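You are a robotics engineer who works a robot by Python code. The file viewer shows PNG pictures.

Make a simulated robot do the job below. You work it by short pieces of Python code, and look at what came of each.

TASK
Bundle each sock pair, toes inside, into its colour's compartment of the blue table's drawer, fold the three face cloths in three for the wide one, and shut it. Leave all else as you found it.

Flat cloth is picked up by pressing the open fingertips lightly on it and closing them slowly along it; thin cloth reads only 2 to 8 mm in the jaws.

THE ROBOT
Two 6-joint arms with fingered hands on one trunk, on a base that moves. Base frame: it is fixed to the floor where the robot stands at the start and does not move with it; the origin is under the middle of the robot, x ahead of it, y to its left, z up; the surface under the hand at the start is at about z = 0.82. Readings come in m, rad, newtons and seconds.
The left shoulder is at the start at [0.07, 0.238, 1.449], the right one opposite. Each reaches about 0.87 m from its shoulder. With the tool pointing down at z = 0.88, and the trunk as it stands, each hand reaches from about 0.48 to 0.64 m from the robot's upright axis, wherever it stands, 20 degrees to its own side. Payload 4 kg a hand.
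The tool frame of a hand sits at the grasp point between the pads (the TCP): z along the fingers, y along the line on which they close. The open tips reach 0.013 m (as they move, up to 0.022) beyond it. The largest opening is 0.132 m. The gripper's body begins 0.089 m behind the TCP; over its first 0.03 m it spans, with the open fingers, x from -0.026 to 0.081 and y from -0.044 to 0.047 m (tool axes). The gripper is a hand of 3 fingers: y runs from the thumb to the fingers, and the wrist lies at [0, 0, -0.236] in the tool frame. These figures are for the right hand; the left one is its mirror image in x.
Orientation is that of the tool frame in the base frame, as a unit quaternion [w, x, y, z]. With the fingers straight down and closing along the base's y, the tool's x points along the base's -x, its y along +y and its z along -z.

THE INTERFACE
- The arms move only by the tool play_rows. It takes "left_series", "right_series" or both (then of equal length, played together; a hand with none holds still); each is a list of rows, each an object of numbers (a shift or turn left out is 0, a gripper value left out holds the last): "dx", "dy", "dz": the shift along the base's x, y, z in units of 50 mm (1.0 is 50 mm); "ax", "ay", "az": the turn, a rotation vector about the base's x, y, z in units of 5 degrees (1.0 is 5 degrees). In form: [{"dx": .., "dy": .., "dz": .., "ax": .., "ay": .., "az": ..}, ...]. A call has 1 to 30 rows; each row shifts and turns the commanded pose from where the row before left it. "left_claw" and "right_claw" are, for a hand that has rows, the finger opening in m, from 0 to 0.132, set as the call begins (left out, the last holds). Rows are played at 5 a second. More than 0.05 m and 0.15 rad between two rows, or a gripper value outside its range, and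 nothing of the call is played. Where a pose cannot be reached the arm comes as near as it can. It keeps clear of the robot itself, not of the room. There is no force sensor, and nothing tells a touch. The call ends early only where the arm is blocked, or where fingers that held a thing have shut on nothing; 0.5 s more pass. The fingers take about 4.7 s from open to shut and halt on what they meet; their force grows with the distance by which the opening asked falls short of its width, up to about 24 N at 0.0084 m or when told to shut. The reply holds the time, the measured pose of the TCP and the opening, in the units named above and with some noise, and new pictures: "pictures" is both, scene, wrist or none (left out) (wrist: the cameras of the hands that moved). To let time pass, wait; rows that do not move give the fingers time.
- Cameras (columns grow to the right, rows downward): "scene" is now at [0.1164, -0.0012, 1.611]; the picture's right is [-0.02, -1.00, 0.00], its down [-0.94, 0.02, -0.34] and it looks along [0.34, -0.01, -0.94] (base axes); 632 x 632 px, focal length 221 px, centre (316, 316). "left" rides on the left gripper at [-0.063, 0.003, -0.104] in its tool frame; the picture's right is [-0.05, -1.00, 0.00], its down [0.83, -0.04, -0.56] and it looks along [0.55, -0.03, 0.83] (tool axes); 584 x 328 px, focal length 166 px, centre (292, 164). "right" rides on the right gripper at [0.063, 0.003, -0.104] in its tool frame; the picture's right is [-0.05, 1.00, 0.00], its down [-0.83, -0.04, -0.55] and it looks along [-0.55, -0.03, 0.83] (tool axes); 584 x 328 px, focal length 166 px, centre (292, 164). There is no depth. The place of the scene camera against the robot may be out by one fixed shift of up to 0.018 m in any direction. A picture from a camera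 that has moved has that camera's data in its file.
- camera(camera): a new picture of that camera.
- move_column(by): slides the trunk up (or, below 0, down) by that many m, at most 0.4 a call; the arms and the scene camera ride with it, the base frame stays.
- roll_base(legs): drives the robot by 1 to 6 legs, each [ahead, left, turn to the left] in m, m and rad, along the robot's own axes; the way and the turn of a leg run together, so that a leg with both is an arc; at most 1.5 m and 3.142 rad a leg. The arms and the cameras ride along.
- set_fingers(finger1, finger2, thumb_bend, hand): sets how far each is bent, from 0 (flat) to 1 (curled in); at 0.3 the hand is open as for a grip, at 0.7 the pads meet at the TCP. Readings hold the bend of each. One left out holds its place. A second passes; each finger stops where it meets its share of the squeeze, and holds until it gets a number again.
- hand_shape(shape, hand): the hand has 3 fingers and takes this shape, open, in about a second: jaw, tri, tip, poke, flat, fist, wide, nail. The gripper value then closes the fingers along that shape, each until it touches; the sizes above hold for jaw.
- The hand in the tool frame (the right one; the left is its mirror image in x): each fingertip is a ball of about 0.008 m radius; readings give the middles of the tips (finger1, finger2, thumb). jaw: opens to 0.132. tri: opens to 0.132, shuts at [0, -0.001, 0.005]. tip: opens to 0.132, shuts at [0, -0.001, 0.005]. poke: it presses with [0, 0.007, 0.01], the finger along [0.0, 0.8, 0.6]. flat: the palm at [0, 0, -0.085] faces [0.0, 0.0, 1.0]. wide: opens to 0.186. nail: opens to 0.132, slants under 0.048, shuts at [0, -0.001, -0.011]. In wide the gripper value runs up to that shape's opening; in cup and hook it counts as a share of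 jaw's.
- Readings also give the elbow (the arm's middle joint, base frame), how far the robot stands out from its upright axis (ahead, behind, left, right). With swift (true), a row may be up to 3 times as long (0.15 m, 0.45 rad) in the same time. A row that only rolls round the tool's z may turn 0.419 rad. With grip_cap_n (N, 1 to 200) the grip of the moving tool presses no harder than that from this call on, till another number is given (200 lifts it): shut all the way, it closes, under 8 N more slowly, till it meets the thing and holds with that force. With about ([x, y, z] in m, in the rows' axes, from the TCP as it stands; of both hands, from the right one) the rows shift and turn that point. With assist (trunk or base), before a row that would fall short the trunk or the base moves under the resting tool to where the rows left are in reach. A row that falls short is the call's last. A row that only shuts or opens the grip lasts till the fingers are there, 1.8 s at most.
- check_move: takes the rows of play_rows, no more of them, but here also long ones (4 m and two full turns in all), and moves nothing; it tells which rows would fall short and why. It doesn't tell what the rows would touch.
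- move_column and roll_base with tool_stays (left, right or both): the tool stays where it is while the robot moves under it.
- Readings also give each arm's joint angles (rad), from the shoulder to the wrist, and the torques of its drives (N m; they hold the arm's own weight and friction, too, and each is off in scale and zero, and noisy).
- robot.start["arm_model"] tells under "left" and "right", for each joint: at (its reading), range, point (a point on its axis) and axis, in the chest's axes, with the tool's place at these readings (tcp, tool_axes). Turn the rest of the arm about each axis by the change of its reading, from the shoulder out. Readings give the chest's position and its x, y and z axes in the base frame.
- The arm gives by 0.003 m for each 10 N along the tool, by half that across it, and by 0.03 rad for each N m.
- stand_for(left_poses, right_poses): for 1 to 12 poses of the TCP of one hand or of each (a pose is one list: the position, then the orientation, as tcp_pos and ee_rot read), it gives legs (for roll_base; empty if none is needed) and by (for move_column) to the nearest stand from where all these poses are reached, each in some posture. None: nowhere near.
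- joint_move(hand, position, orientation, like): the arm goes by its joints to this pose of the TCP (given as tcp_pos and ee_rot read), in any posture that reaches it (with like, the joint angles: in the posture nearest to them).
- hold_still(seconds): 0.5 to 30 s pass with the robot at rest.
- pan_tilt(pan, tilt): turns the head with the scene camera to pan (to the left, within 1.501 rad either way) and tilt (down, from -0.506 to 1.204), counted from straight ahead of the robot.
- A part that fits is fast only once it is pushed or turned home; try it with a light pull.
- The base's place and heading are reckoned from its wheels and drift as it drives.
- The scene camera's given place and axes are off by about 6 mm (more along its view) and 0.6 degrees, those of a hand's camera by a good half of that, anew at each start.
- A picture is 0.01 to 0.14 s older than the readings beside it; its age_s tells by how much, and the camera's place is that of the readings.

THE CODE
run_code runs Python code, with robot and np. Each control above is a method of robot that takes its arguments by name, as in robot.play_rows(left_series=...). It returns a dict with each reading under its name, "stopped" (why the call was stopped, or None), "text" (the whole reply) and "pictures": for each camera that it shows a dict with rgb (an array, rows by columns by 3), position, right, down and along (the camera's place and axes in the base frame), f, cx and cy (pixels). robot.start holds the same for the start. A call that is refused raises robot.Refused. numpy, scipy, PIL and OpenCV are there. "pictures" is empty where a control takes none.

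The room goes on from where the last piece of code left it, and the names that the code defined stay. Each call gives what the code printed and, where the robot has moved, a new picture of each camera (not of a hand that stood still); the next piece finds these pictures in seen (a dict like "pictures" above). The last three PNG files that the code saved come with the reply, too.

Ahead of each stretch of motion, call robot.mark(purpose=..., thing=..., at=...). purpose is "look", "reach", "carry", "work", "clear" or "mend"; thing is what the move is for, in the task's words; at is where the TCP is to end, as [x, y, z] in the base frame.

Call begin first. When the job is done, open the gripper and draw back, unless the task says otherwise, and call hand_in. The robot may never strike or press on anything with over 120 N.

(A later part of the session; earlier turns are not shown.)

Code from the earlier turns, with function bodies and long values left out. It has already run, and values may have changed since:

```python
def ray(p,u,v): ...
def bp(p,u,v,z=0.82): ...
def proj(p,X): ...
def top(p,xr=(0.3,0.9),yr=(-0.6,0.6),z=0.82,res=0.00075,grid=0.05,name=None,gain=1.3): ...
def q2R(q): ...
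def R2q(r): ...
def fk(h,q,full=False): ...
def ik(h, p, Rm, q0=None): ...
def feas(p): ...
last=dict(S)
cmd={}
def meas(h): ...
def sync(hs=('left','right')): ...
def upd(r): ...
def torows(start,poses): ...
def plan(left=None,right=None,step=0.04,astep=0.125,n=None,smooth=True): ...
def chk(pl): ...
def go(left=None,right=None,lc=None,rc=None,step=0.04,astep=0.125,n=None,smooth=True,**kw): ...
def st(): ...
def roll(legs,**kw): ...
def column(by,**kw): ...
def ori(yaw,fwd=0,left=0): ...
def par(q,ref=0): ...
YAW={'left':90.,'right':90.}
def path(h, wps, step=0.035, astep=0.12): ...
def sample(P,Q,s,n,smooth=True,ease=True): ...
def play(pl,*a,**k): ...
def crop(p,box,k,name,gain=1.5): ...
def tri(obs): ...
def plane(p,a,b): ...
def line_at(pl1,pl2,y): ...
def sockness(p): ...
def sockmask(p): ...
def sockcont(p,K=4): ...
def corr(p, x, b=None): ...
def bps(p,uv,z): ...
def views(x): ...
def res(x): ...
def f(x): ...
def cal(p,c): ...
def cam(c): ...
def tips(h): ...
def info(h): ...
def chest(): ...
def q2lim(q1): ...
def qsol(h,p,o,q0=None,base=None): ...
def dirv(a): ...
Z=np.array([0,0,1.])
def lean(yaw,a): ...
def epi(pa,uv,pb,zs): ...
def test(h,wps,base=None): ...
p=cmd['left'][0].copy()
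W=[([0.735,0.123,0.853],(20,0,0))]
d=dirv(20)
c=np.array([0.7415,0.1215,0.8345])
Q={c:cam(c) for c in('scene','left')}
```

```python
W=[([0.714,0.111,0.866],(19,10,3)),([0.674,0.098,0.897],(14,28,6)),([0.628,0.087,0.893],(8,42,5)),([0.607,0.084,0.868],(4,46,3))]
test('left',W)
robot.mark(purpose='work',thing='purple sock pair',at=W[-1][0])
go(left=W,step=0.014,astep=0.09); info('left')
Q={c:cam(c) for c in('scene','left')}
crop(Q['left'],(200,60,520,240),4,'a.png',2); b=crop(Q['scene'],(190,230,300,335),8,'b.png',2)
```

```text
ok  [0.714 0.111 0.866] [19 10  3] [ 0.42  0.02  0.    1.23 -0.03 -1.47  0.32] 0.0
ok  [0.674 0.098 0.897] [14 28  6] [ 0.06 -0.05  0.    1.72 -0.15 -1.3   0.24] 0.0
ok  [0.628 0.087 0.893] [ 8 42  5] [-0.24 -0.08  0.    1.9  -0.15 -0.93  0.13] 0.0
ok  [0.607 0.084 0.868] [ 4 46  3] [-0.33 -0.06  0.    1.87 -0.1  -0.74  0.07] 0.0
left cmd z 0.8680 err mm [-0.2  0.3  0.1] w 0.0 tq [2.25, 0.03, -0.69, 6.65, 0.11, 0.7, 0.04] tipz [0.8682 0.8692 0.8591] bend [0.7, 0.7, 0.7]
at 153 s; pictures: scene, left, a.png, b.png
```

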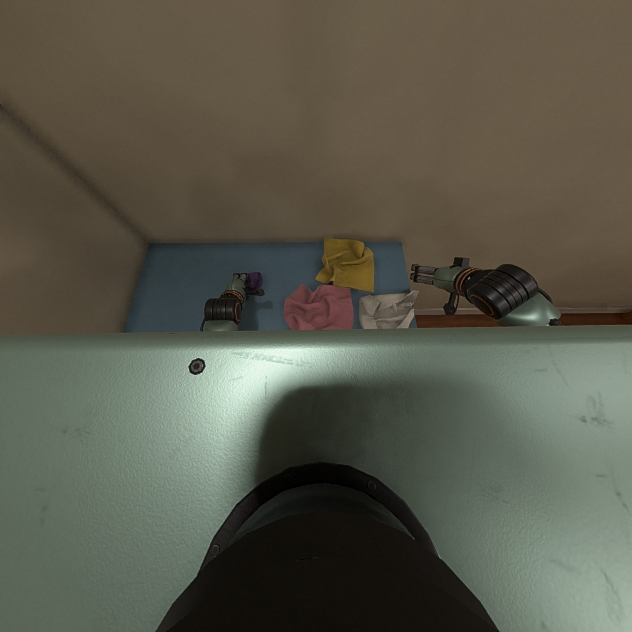

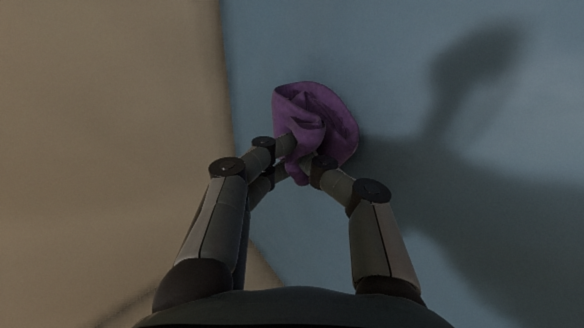

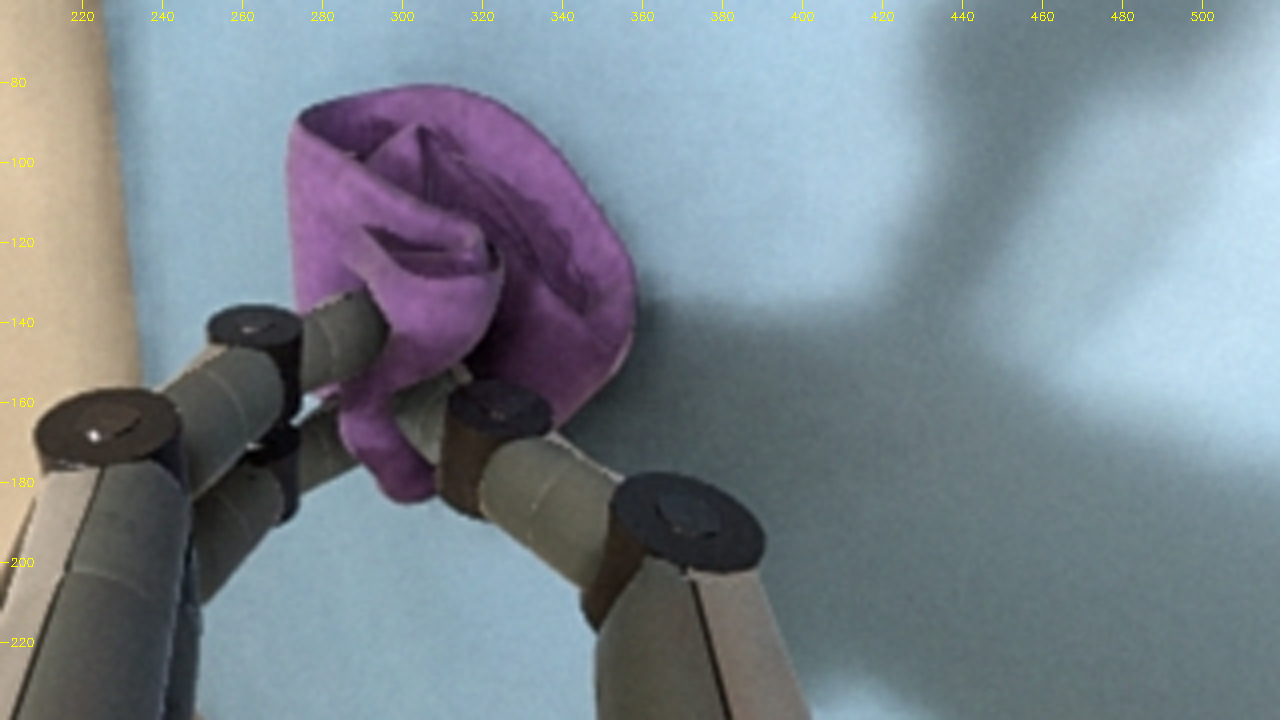

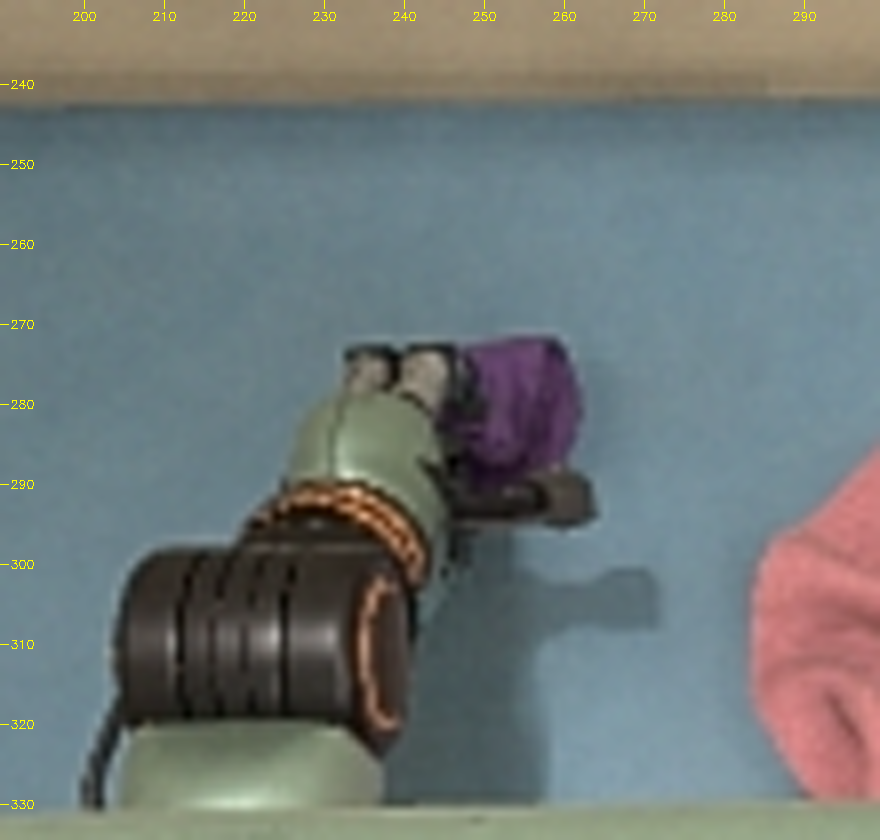

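```python
W=[([0.602,0.084,0.861],(3,40,2)),([0.588,0.085,0.862],(0,12,0)),([0.568,0.086,0.859],(-2,0,0)),([0.54,0.087,0.856],(-2,0,0))]
go(left=W,lc=0.028,step=0.012,astep=0.12)
robot.mark(purpose='reach',thing='purple sock bundle',at=[0.615,0.085,0.835])
go(left=[([0.54,0.087,0.885],(-3,3,0)),([0.608,0.085,0.895],(-4,4,0))],lc=0.112,n=14); info('left')
Q={c:cam(c) for c in('scene','left')}
crop(Q['left'],(180,30,420,210),5,'a.png',2.2); b=crop(Q['scene'],(220,255,290,315),12,'b.png',2.2)
top(Q['left'],xr=(0.52,0.72),yr=(-0.02,0.2),z=0.835,res=0.0003,name='c.png',gain=2);
```

```text
left cmd z 0.8950 err mm [ 0.1  0.5 -1.2] w 0.1129 tq [8.42, 0.06, -0.49, 6.16, 0.04, 0.14, 0.08] tipz [0.8918 0.8925 0.8848] bend [0.36, 0.36, 0.36]
at 158 s; pictures: scene, left, a.png, b.png, c.png
```

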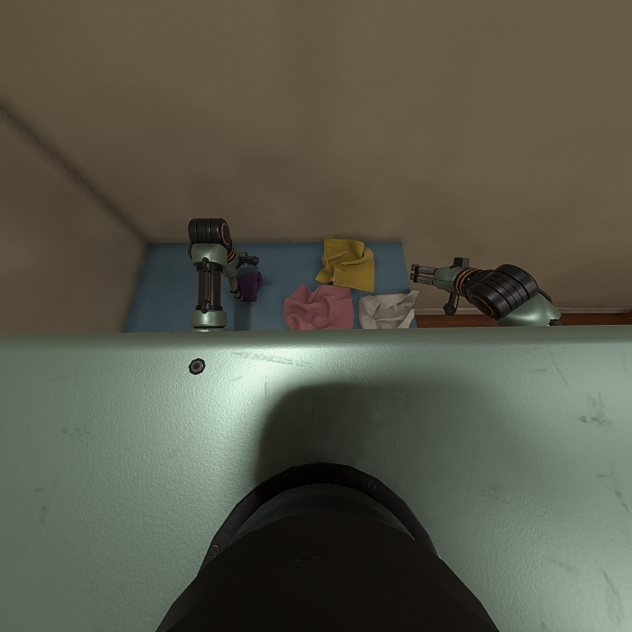

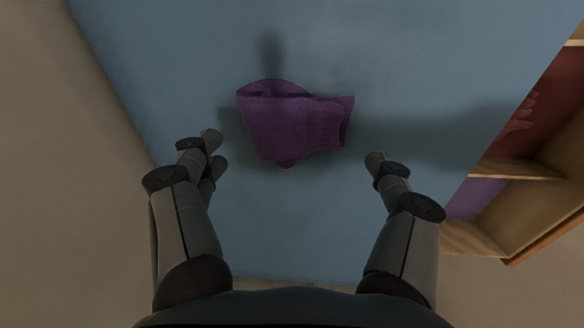

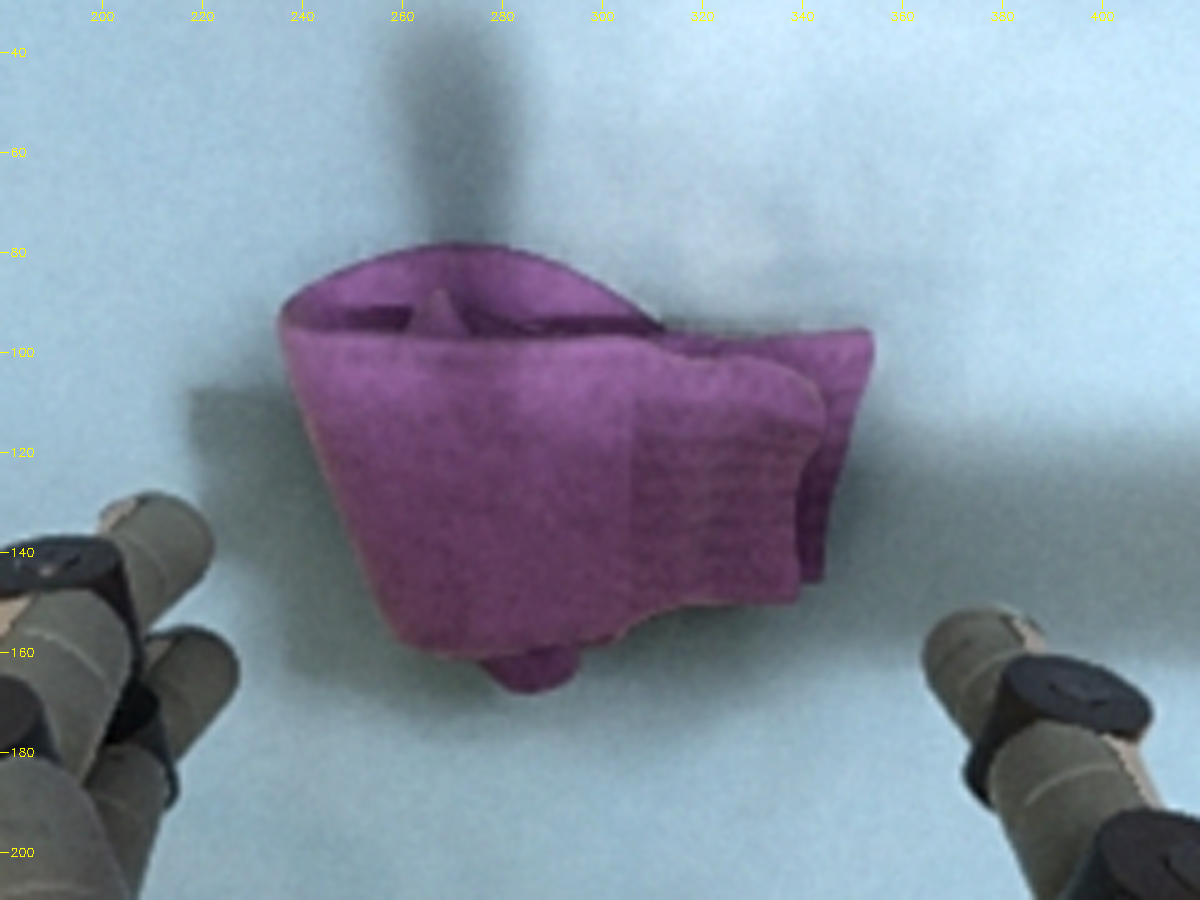

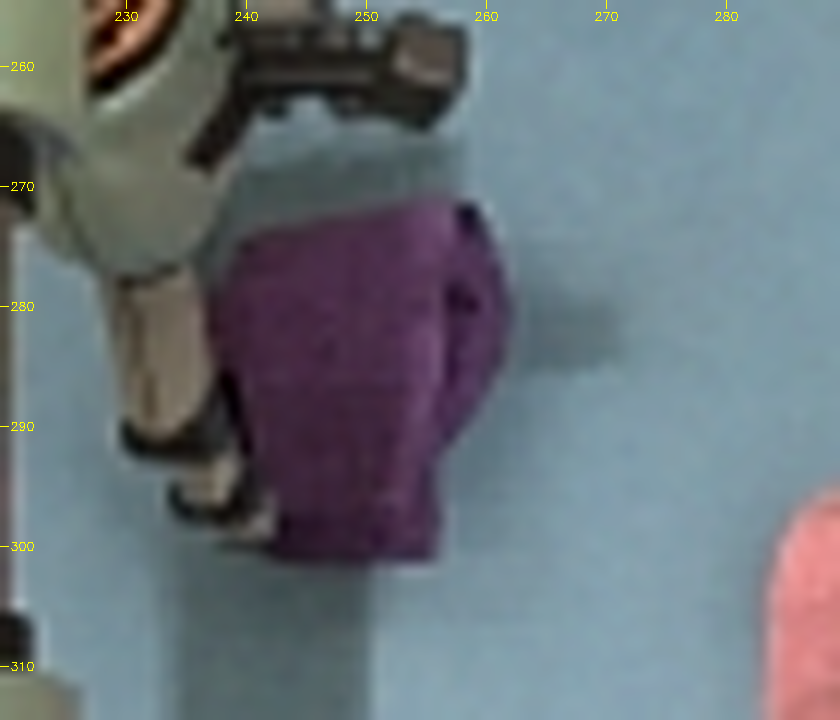

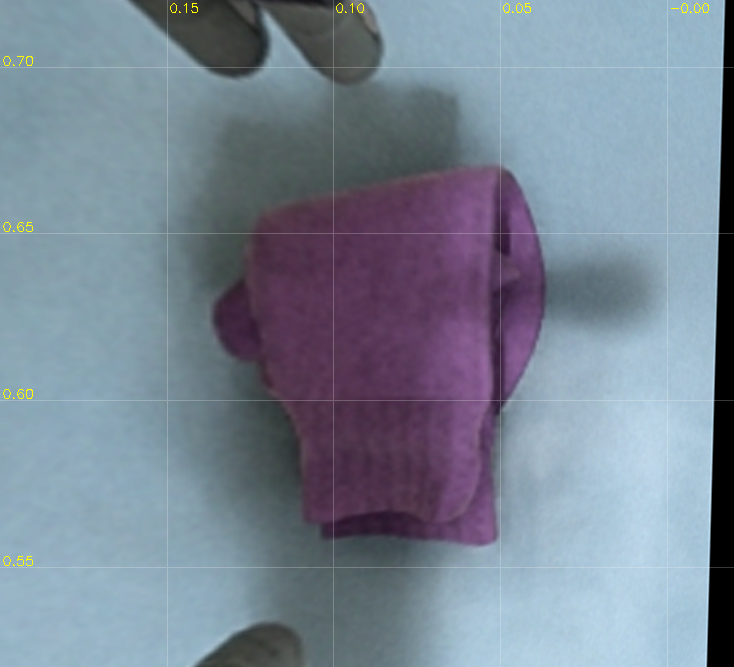

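```python
go(left=[([0.609,0.08,0.865],(0,0,0)),([0.609,0.08,0.8348],(0,0,0))],lc=0.126,step=0.014); info('left')
go(left=[([0.618,0.08,0.8348],None)],lc=0.038,n=15); info('left'); print(last['left_fingertips'])
Q={c:cam(c) for c in('scene','left')}
crop(Q['left'],(180,60,420,240),5,'a.png',2.2);
```

```text
left cmd z 0.8348 err mm [-0.2  0.3 -0.4] w 0.125 tq [8.58, -0.21, -0.72, 6.37, -0.06, 0.1, 0.06] tipz [0.8302 0.8295 0.8298] bend [0.32, 0.32, 0.33]
left cmd z 0.8348 err mm [-1.5  0.4 -0.4] w 0.0224 tq [9.44, 0.64, -0.37, 5.61, 0.09, 0.32, 0.05] tipz [0.8292 0.8302 0.8304] bend [0.66, 0.66, 0.61]
[[-0.0112, 0.0155, 0.0053], [0.0123, 0.0151, 0.0043], [-0.0002, -0.0248, 0.0039]]
at 166 s; pictures: scene, left, a.png
```

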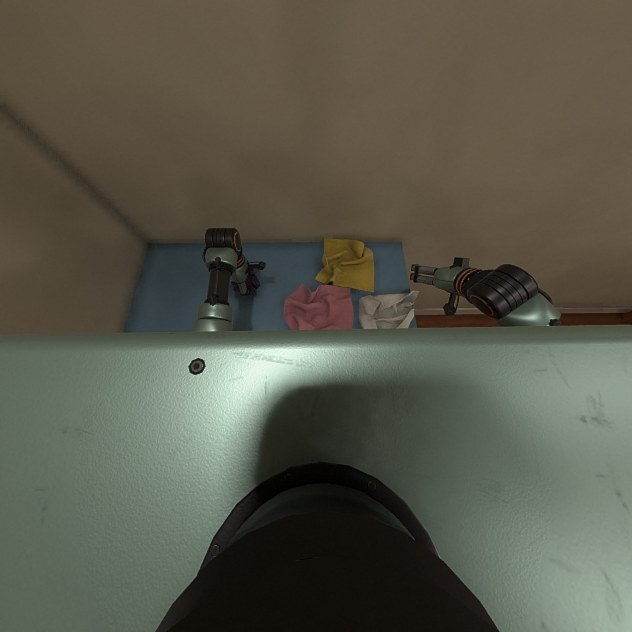

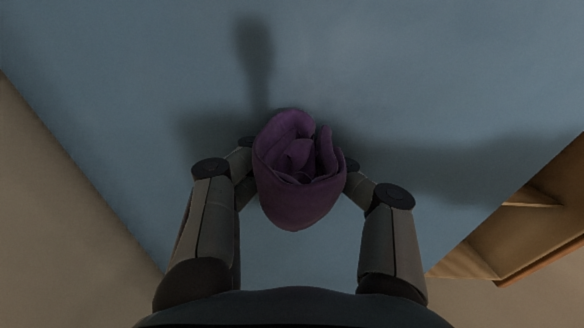

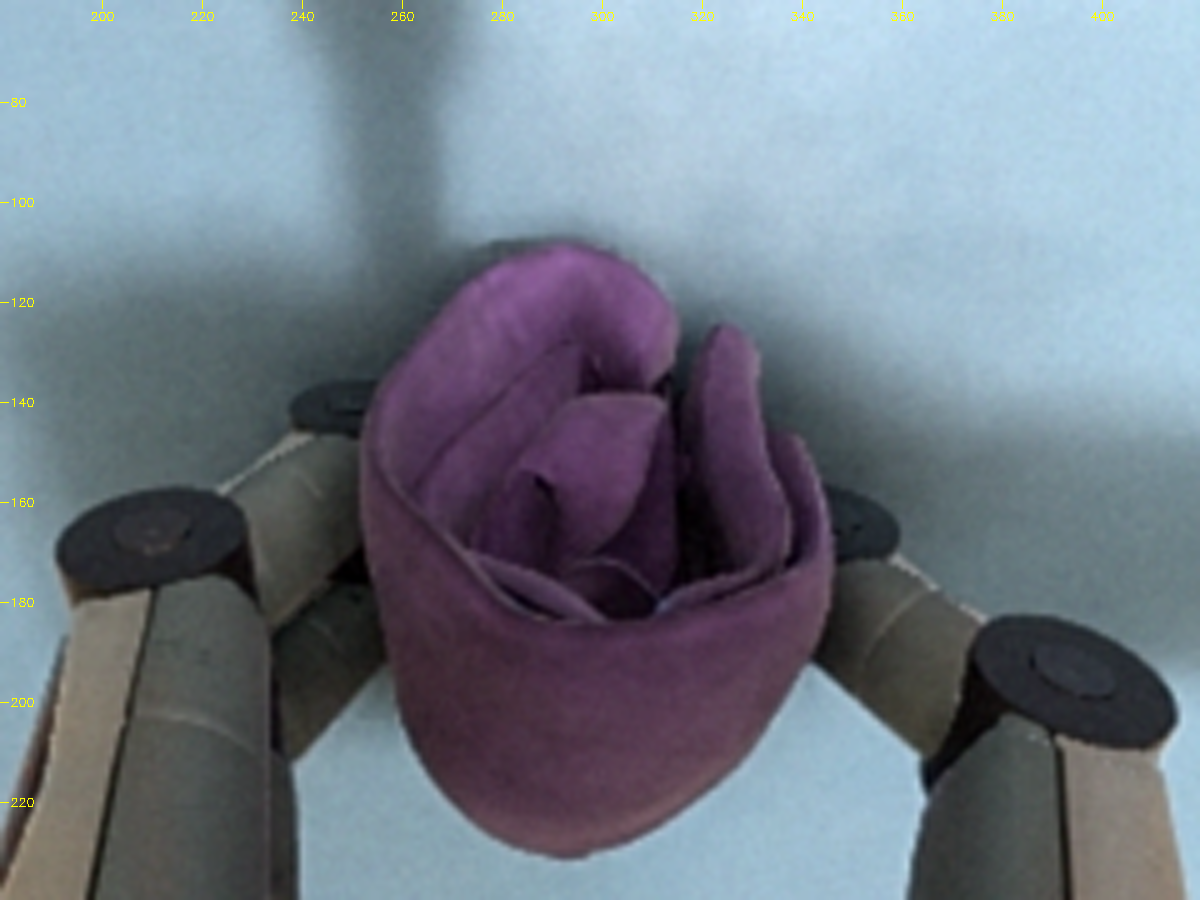

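```python
W=[([0.608,0.085,0.872],(0,0,0)),([0.45,0.22,0.866],(0,0,2)),([0.345,0.28,0.84],(0,-3,5)),([0.315,0.295,0.76],(0,0,2)),([0.31,0.297,0.7045],(0,0,0))]
test('left',W)
pl=plan(left=W,step=0.026)
if chk(pl):
    robot.mark(purpose='carry',thing='purple sock bundle',at=W[-1][0])
    play(pl); info('left'); print(last['left_elbow'])
    Q={c:cam(c) for c in('left',)}
    top(Q['left'],xr=(0.12,0.5),yr=(0.1,0.48),z=0.688,res=0.0005,name='a.png',gain=2.2)
```

```text
ok  [0.608 0.085 0.872] [0 0 0] [ 0.2  -0.01  0.    1.56 -0.01 -1.77 -0.  ] 0.0
ok  [0.45  0.22  0.866] [0 0 2] [-0.34  0.59  0.    1.98  0.52 -1.59  0.22] 0.0
ok  [0.345 0.28  0.84 ] [ 0 -3  5] [-0.74  0.96  0.    2.02  0.67 -1.22  0.43] 0.0
ok  [0.315 0.295 0.76 ] [0 0 2] [-0.73  0.75  0.    1.76  0.62 -0.99  0.17] 0.0
ok  [0.31  0.297 0.704] [0 0 0] [-0.6   0.6   0.    1.52  0.63 -0.93 -0.04] 0.0
left cmd z 0.7045 err mm [-1.6  0.6  0. ] w 0.0224 tq [-1.69, 6.82, -0.44, 3.28, -0.04, 0.1, 0.08] tipz [0.6992 0.7002 0.7006] bend [0.66, 0.66, 0.61]
[0.073, 0.272, 1.152]
at 172 s; pictures: scene, left, a.png
```

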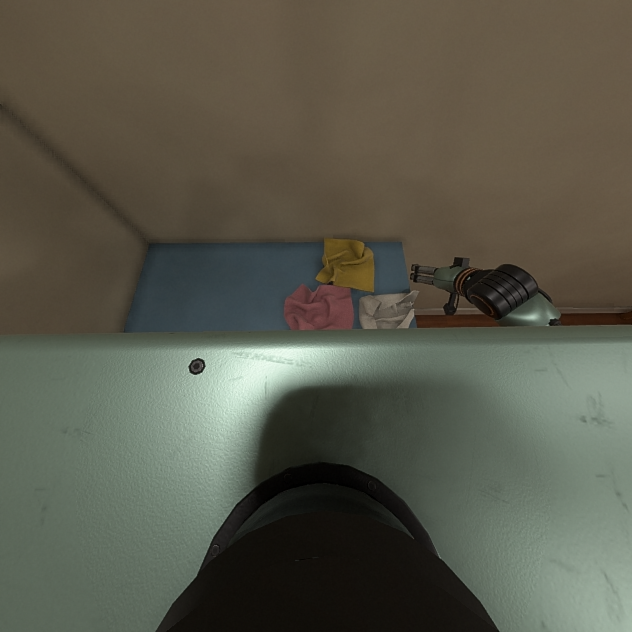

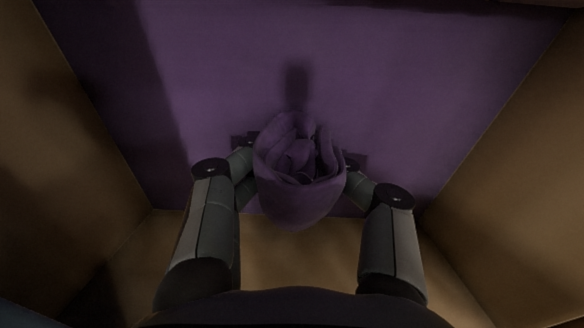

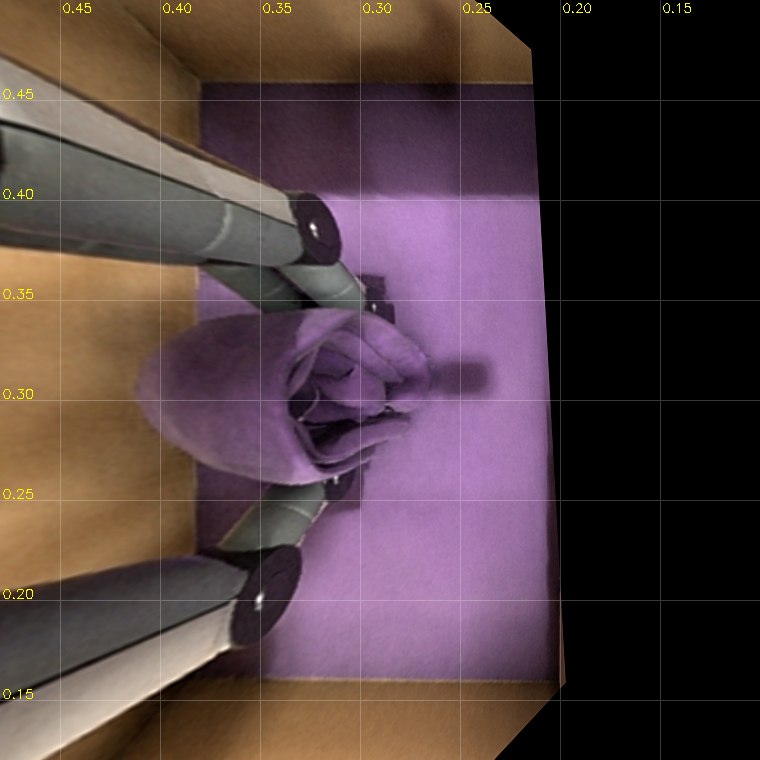

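```python
robot.mark(purpose='clear',thing='purple sock bundle',at=[0.31,0.297,0.83])
go(left=[([0.306,0.297,0.7045],None)],lc=0.10,n=13)
r=go(left=[([0.306,0.297,0.78],(0,0,2)),([0.315,0.29,0.83],(0,-3,4))],step=0.024,pictures='wrist'); info('left')
Q={'left':cam('left')}
top(Q['left'],xr=(0.2,0.42),yr=(0.18,0.4),z=0.71,res=0.00025,name='a.png',gain=2.4); print(Q['left']['position'])
```

```text
left cmd z 0.8300 err mm [-0.2  1.3 -0.6] w 0.1037 tq [-1.22, 6.73, -0.53, 2.93, 0.11, 0.08, 0.02] tipz [0.8205 0.8229 0.8285] bend [0.4, 0.39, 0.38]
[0.3262 0.216  0.9319]
at 178 s; pictures: scene, left, a.png
```

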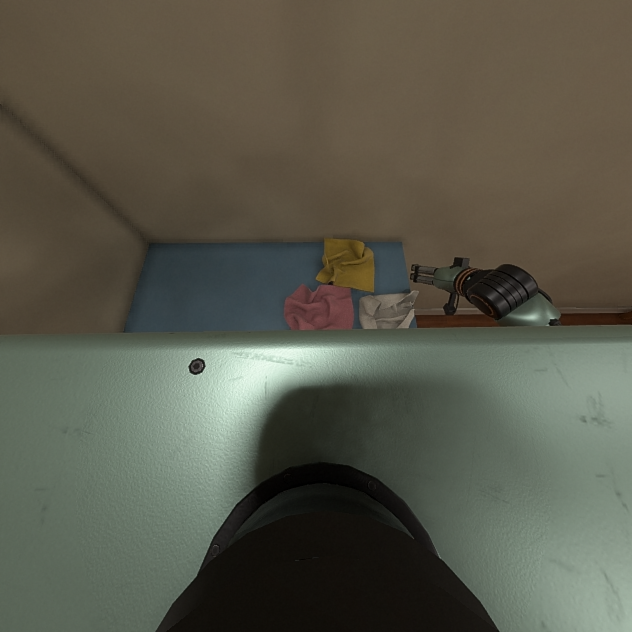

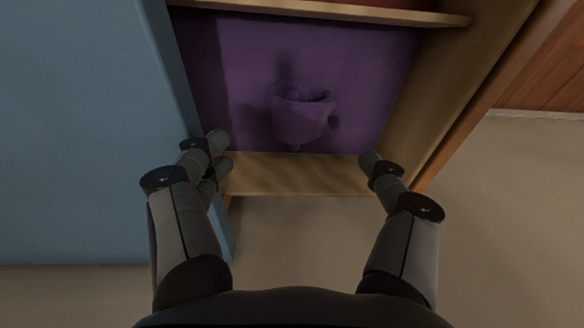

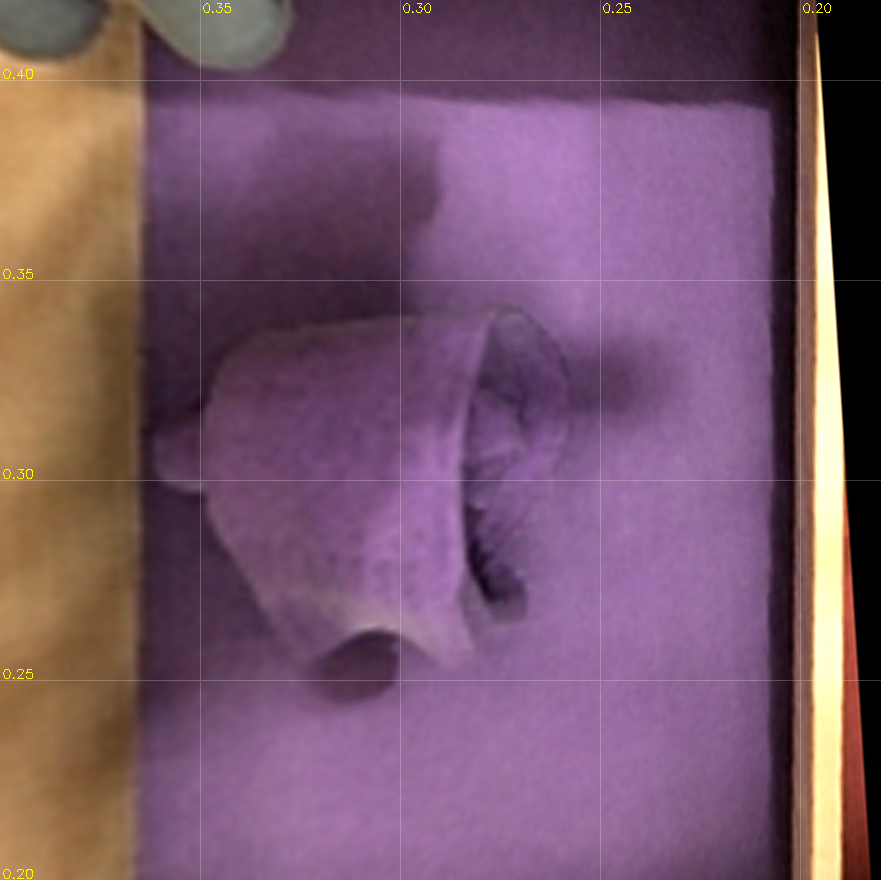

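```python
def camN(c,n=6):
    ps=[cam(c) for i in range(n)]; p=dict(ps[-1]); p['rgb']=np.mean([q['rgb'] for q in ps],0).round().astype(np.uint8)
    for k in('position','right','down','along'): p[k]=np.mean([q[k] for q in ps],0)
    return p
C0={c:camN(c) for c in('scene','right')}
top(C0['scene'],xr=(0.44,0.86),yr=(-0.56,0.0),z=0.826,res=0.0005,name='a.png',gain=1.6)
crop(C0['right'],(230,0,584,130),4,'b.png',1.8);
```

```text
at 178 s; pictures: a.png, b.png
```

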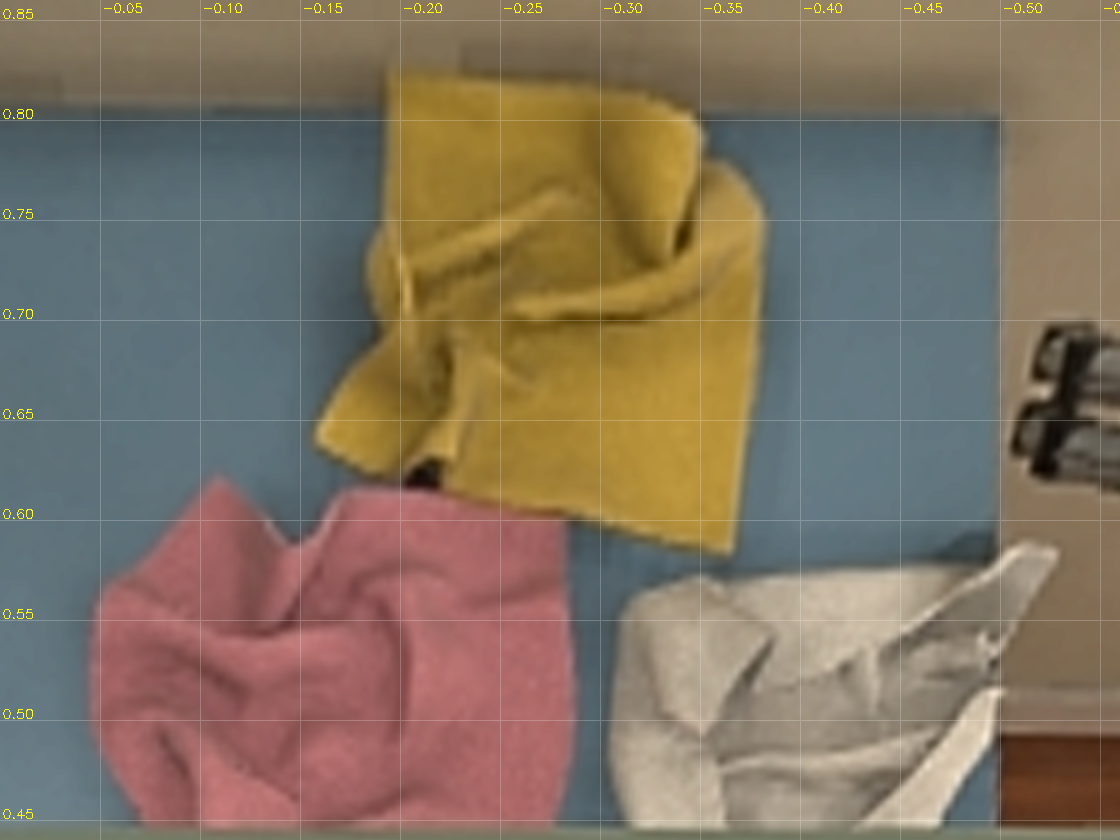

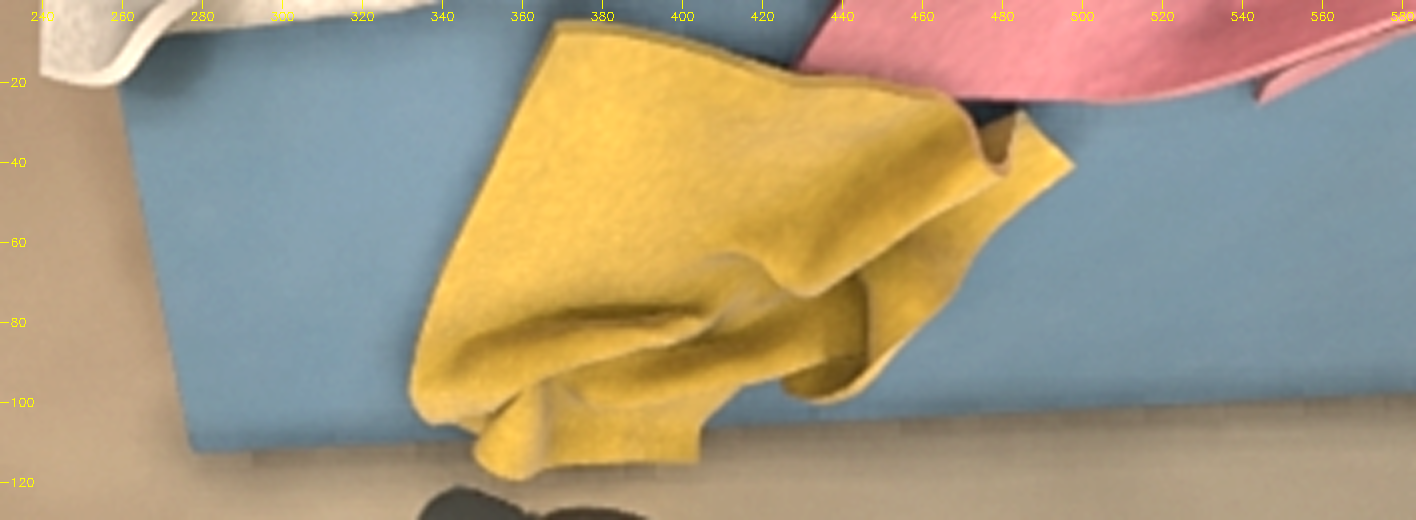

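```python
for b in [(0.045,-0.255,0,1.33),(0.05,-0.26,0,1.32),(0.05,-0.20,-0.12,1.33)]:
    print(b)
    test('left',[([0.656,-0.191,0.834],(-33,0,-5)),([0.656,-0.191,0.88],(-33,0,-8)),([0.64,-0.135,0.85],(-15,0,-12))],base=b)
    test('right',[([0.617,-0.35,0.834],(-8,0,5)),([0.617,-0.35,0.88],(-8,0,8))],base=b)
```

```text
(0.045, -0.255, 0, 1.33)
ok  [ 0.656 -0.191  0.834] [-33   0  -5] [ 0.78 -0.26  0.    0.67 -0.1  -1.45 -0.38] 0.0
ok  [ 0.656 -0.191  0.88 ] [-33   0  -8] [ 0.73 -0.26  0.    0.89 -0.06 -1.62 -0.4 ] 0.0
ok  [ 0.64  -0.135  0.85 ] [-15   0 -12] [ 0.62 -0.13  0.    1.01  0.1  -1.62 -0.18] 0.0
NO  [ 0.617 -0.35   0.834] [-8  0  5] [ 0.55 -0.25  0.    1.06 -0.12 -1.61  0.26] 0.0
NO  [ 0.617 -0.35   0.88 ] [-8  0  8] [ 0.55 -0.24  0.    1.2  -0.07 -1.75  0.25] 0.0
(0.05, -0.26, 0, 1.32)
ok  [ 0.656 -0.191  0.834] [-33   0  -5] [ 0.73 -0.27  0.    0.78 -0.11 -1.52 -0.39] 0.0
ok  [ 0.656 -0.191  0.88 ] [-33   0  -8] [ 0.71 -0.26  0.    0.97 -0.06 -1.67 -0.41] 0.0
ok  [ 0.64  -0.135  0.85 ] [-15   0 -12] [ 0.6  -0.13  0.    1.08  0.1  -1.67 -0.18] 0.0
NO  [ 0.617 -0.35   0.834] [-8  0  5] [ 0.53 -0.26  0.    1.11 -0.14 -1.65  0.26] 0.0
NO  [ 0.617 -0.35   0.88 ] [-8  0  8] [ 0.54 -0.26  0.    1.25 -0.08 -1.79  0.25] 0.0
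(0.05, -0.2, -0.12, 1.33)
ok  [ 0.656 -0.191  0.834] [-33   0  -5] [ 0.68 -0.25  0.    0.84 -0.11 -1.52 -0.29] 0.0
ok  [ 0.656 -0.191  0.88 ] [-33   0  -8] [ 0.66 -0.25  0.    1.03 -0.06 -1.66 -0.31] 0.0
ok  [ 0.64  -0.135  0.85 ] [-15   0 -12] [ 0.53 -0.11  0.    1.17  0.11 -1.66 -0.07] 0.0
NO  [ 0.617 -0.35   0.834] [-8  0  5] [ 0.61 -0.26  0.    0.96 -0.13 -1.58  0.17] 0.0
NO  [ 0.617 -0.35   0.88 ] [-8  0  8] [ 0.61 -0.26  0.    1.11 -0.07 -1.73  0.16] 0.0
at 178 s; pictures: none, as the robot has not moved
```

```python
robot.mark(purpose='reach',thing='yellow face cloth',at=[0.656,-0.191,0.89])
roll([[-0.095,-0.09,-0.04]]); st()
C1=camN('scene'); top(C1,xr=(0.36,0.86),yr=(-0.56,0.0),z=0.826,res=0.0005,name='a.png',gain=1.6)
```

```text
left tcp [0.2348 0.1935 0.8301] err mm [0. 0. 0.] rot err 0.0 w 0.1037 q [-0.894, 1.07, 0.0, 2.018, 0.688, -1.038, 0.504]
right tcp [ 0.4399 -0.5724  1.0249] err mm [0. 0. 0.] rot err 0.0 w 0.06 q [-0.499, 0.909, 0.0, 2.433, 0.321, -1.122, -0.84]
base [0.0328, -0.2368, -0.039] chest [0.033, -0.2394, 1.3834] t 179.7
at 180 s; pictures: scene, right, left, a.png
```

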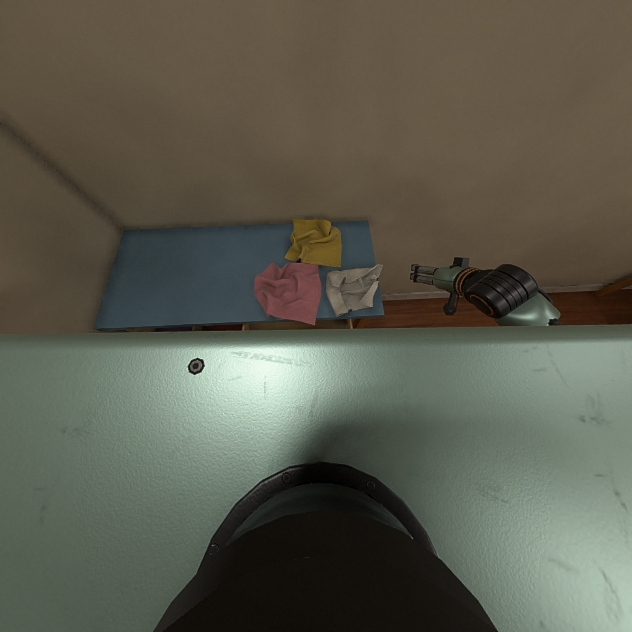

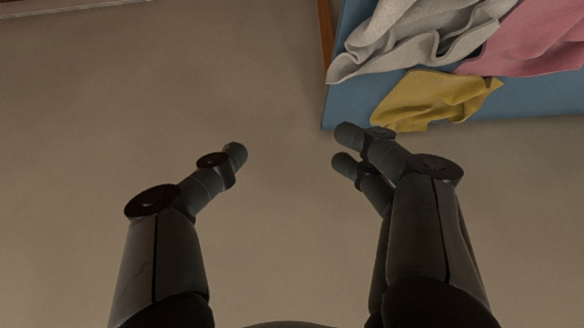

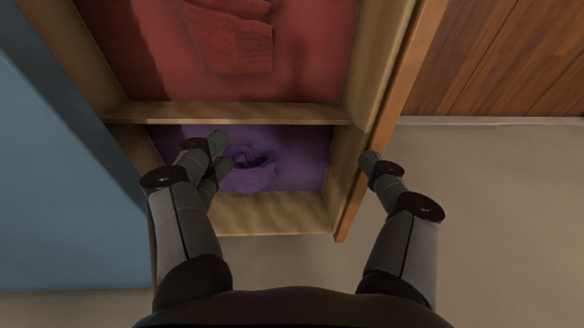

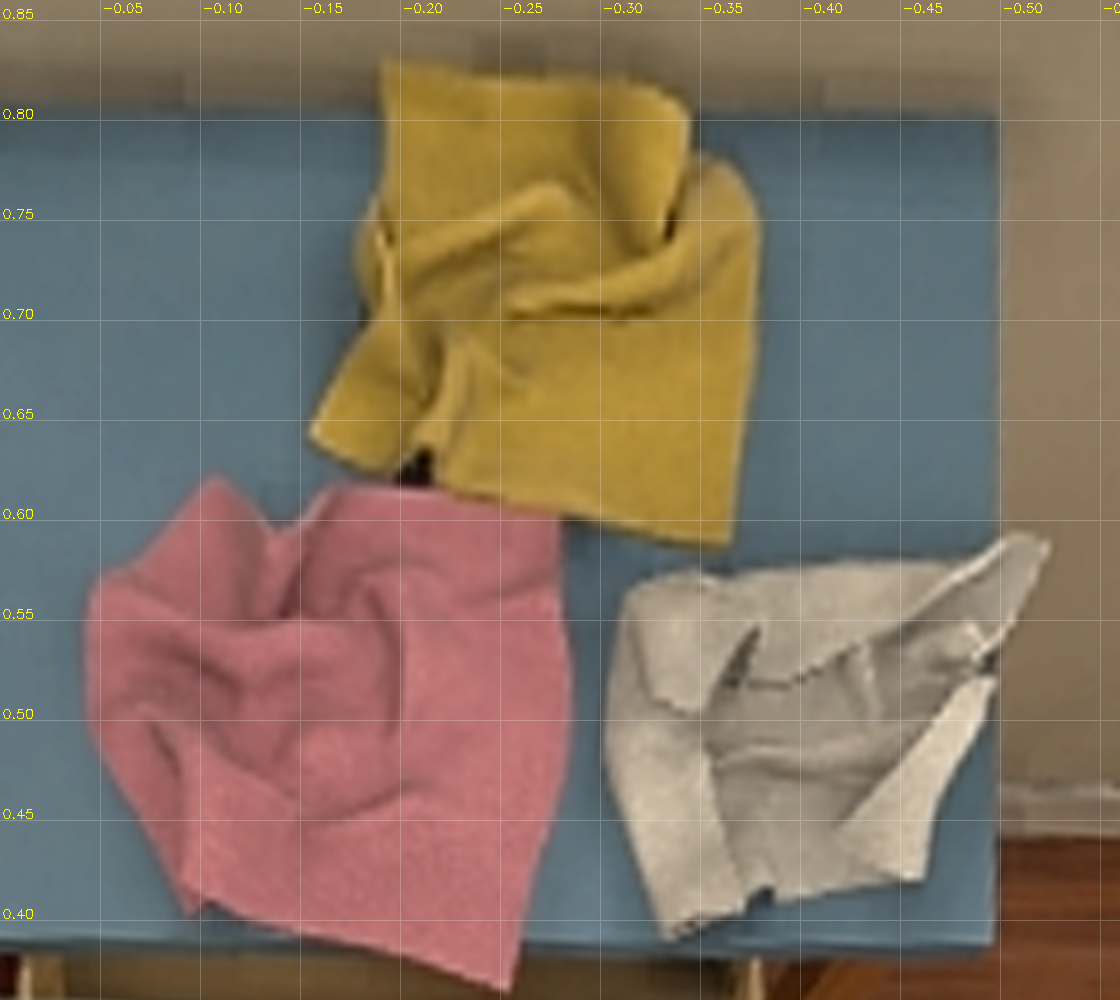

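```python
YAW['right']=88
WL=[([0.27,0.13,0.87],(-4,-3,0)),([0.42,-0.01,0.93],(-14,2,-6)),([0.65,-0.175,0.955],(-33,3,-12))]
WR=[([0.52,-0.47,0.99],(45,20,6)),([0.612,-0.372,0.955],(-8,3,12))]
test('left',WL); test('right',WR)
pl=plan(left=WL,right=WR,step=0.035)
if chk(pl):
    play(pl,lc=0.028,rc=0.028); column(-0.068); st()
    Q={c:camN(c,3) for c in('scene','left','right')}
    top(Q['left'],xr=(0.56,0.78),yr=(-0.3,-0.08),z=0.826,res=0.0003,name='a.png',gain=1.5)
    top(Q['right'],xr=(0.52,0.74),yr=(-0.46,-0.24),z=0.826,res=0.0003,name='b.png',gain=1.5)
```

```text
ok  [0.27 0.13 0.87] [-4 -3  0] [-0.72  0.95  0.    2.15  0.73 -1.3   0.45] 0.0
ok  [ 0.42 -0.01  0.93] [-14   2  -6] [-0.09  0.16  0.    2.08  0.28 -1.93 -0.08] 0.0
ok  [ 0.65  -0.175  0.955] [-33   3 -12] [ 0.67 -0.21  0.    1.07  0.04 -1.67 -0.41] 0.0
ok  [ 0.52 -0.47  0.99] [45 20  6] [ 0.11  0.01  0.    2.02  0.13 -1.78 -0.77] 0.0
ok  [ 0.612 -0.372  0.955] [-8  3 12] [ 0.56 -0.17  0.    1.26  0.06 -1.77  0.21] 0.0
left tcp [ 0.652  -0.1747  0.8867] err mm [0. 0. 0.] rot err 0.0 w 0.0293 q [0.658, -0.211, 0.0, 1.103, 0.031, -1.686, -0.412]
right tcp [ 0.613  -0.3707  0.8866] err mm [0. 0. 0.] rot err 0.0 w 0.0281 q [0.545, -0.176, 0.0, 1.297, 0.061, -1.784, 0.199]
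base [0.0329, -0.2368, -0.039] chest [0.038, -0.2385, 1.3163] t 185.2
at 185 s; pictures: scene, right, left, a.png, b.png
```

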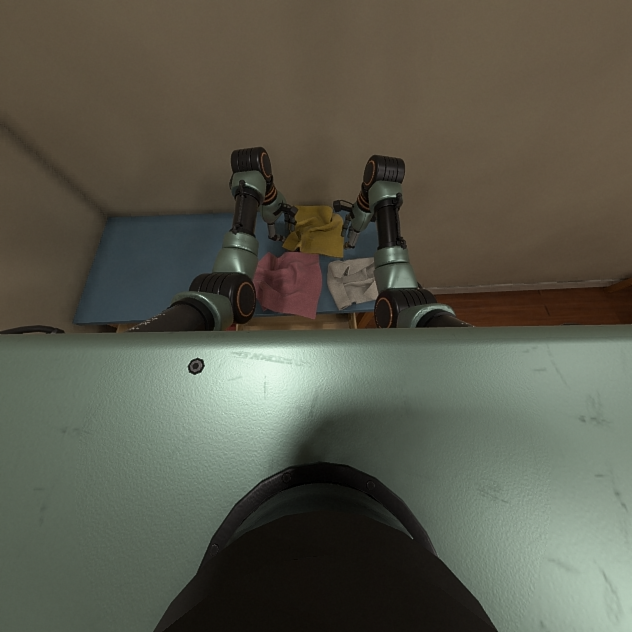

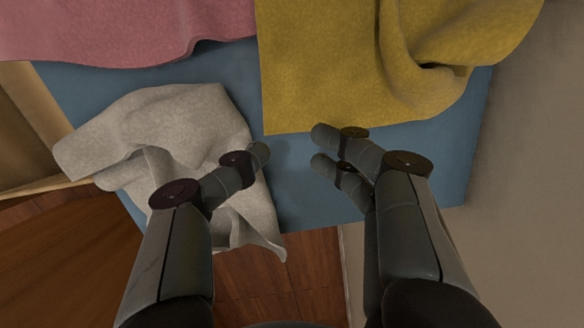

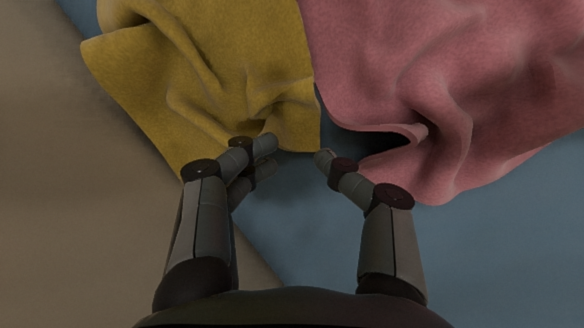

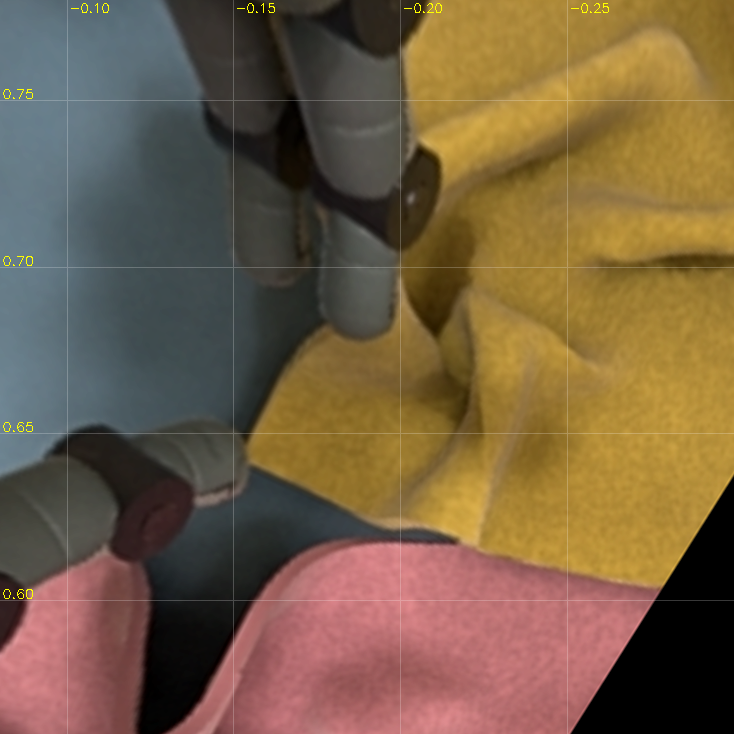

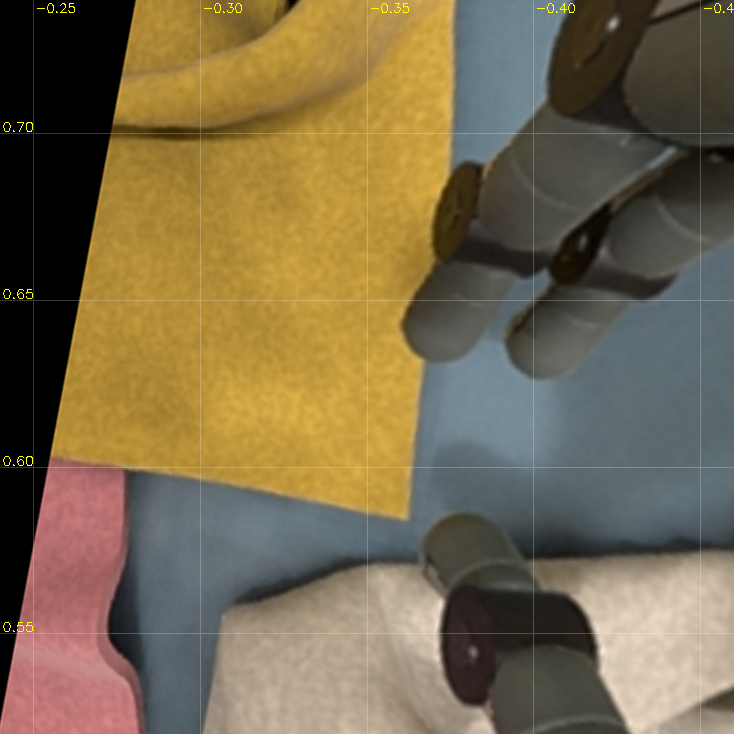

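```python
def lean2(yaw,along=0,side=0):
    # lean along the closing line (toward the fingers) and to its left
    a=np.radians(yaw); return (yaw,float(along*np.cos(a)-side*np.sin(a)),float(along*np.sin(a)+side*np.cos(a)))
c=np.array([0.6575,-0.186,0.8335]); o=lean2(-27,0,-4)
test('left',[(c+Z*0.02,o),(c,o)])
go(left=[(c+Z*0.018,o),(c,o)],step=0.013); info('left')
d=dirv(-27)
go(left=[(c+d*0.010,o)],lc=0.0,n=6); info('left'); print(last['left_fingertips'])
Q={c:cam(c) for c in('left',)}
crop(Q['left'],(180,60,420,240),5,'a.png',1.8);
```

```text
ok  [ 0.658 -0.186  0.854] [-27.   -1.8  -3.6] [ 0.84 -0.25  0.    0.68 -0.1  -1.55 -0.24] 0.0
ok  [ 0.658 -0.186  0.834] [-27.   -1.8  -3.6] [ 0.86 -0.25  0.    0.57 -0.09 -1.46 -0.23] 0.0
left cmd z 0.8335 err mm [ 1.5 -1.1  4.6] w 0.0293 tq [10.11, -0.79, -0.58, 3.17, -0.34, -0.02, 0.05] tipz [0.8352 0.8324 0.8341] bend [0.63, 0.63, 0.61]
left cmd z 0.8335 err mm [ 3.6 -1.5  5.2] w 0.0 tq [10.61, -0.72, -0.53, 1.81, -0.52, -0.09, 0.13] tipz [0.836  0.8314 0.8334] bend [0.7, 0.71, 0.69]
[[-0.0121, 0.0074, 0.0037], [0.0124, 0.0048, 0.0064], [0.0002, -0.0115, 0.0052]]
at 189 s; pictures: scene, left, a.png
```

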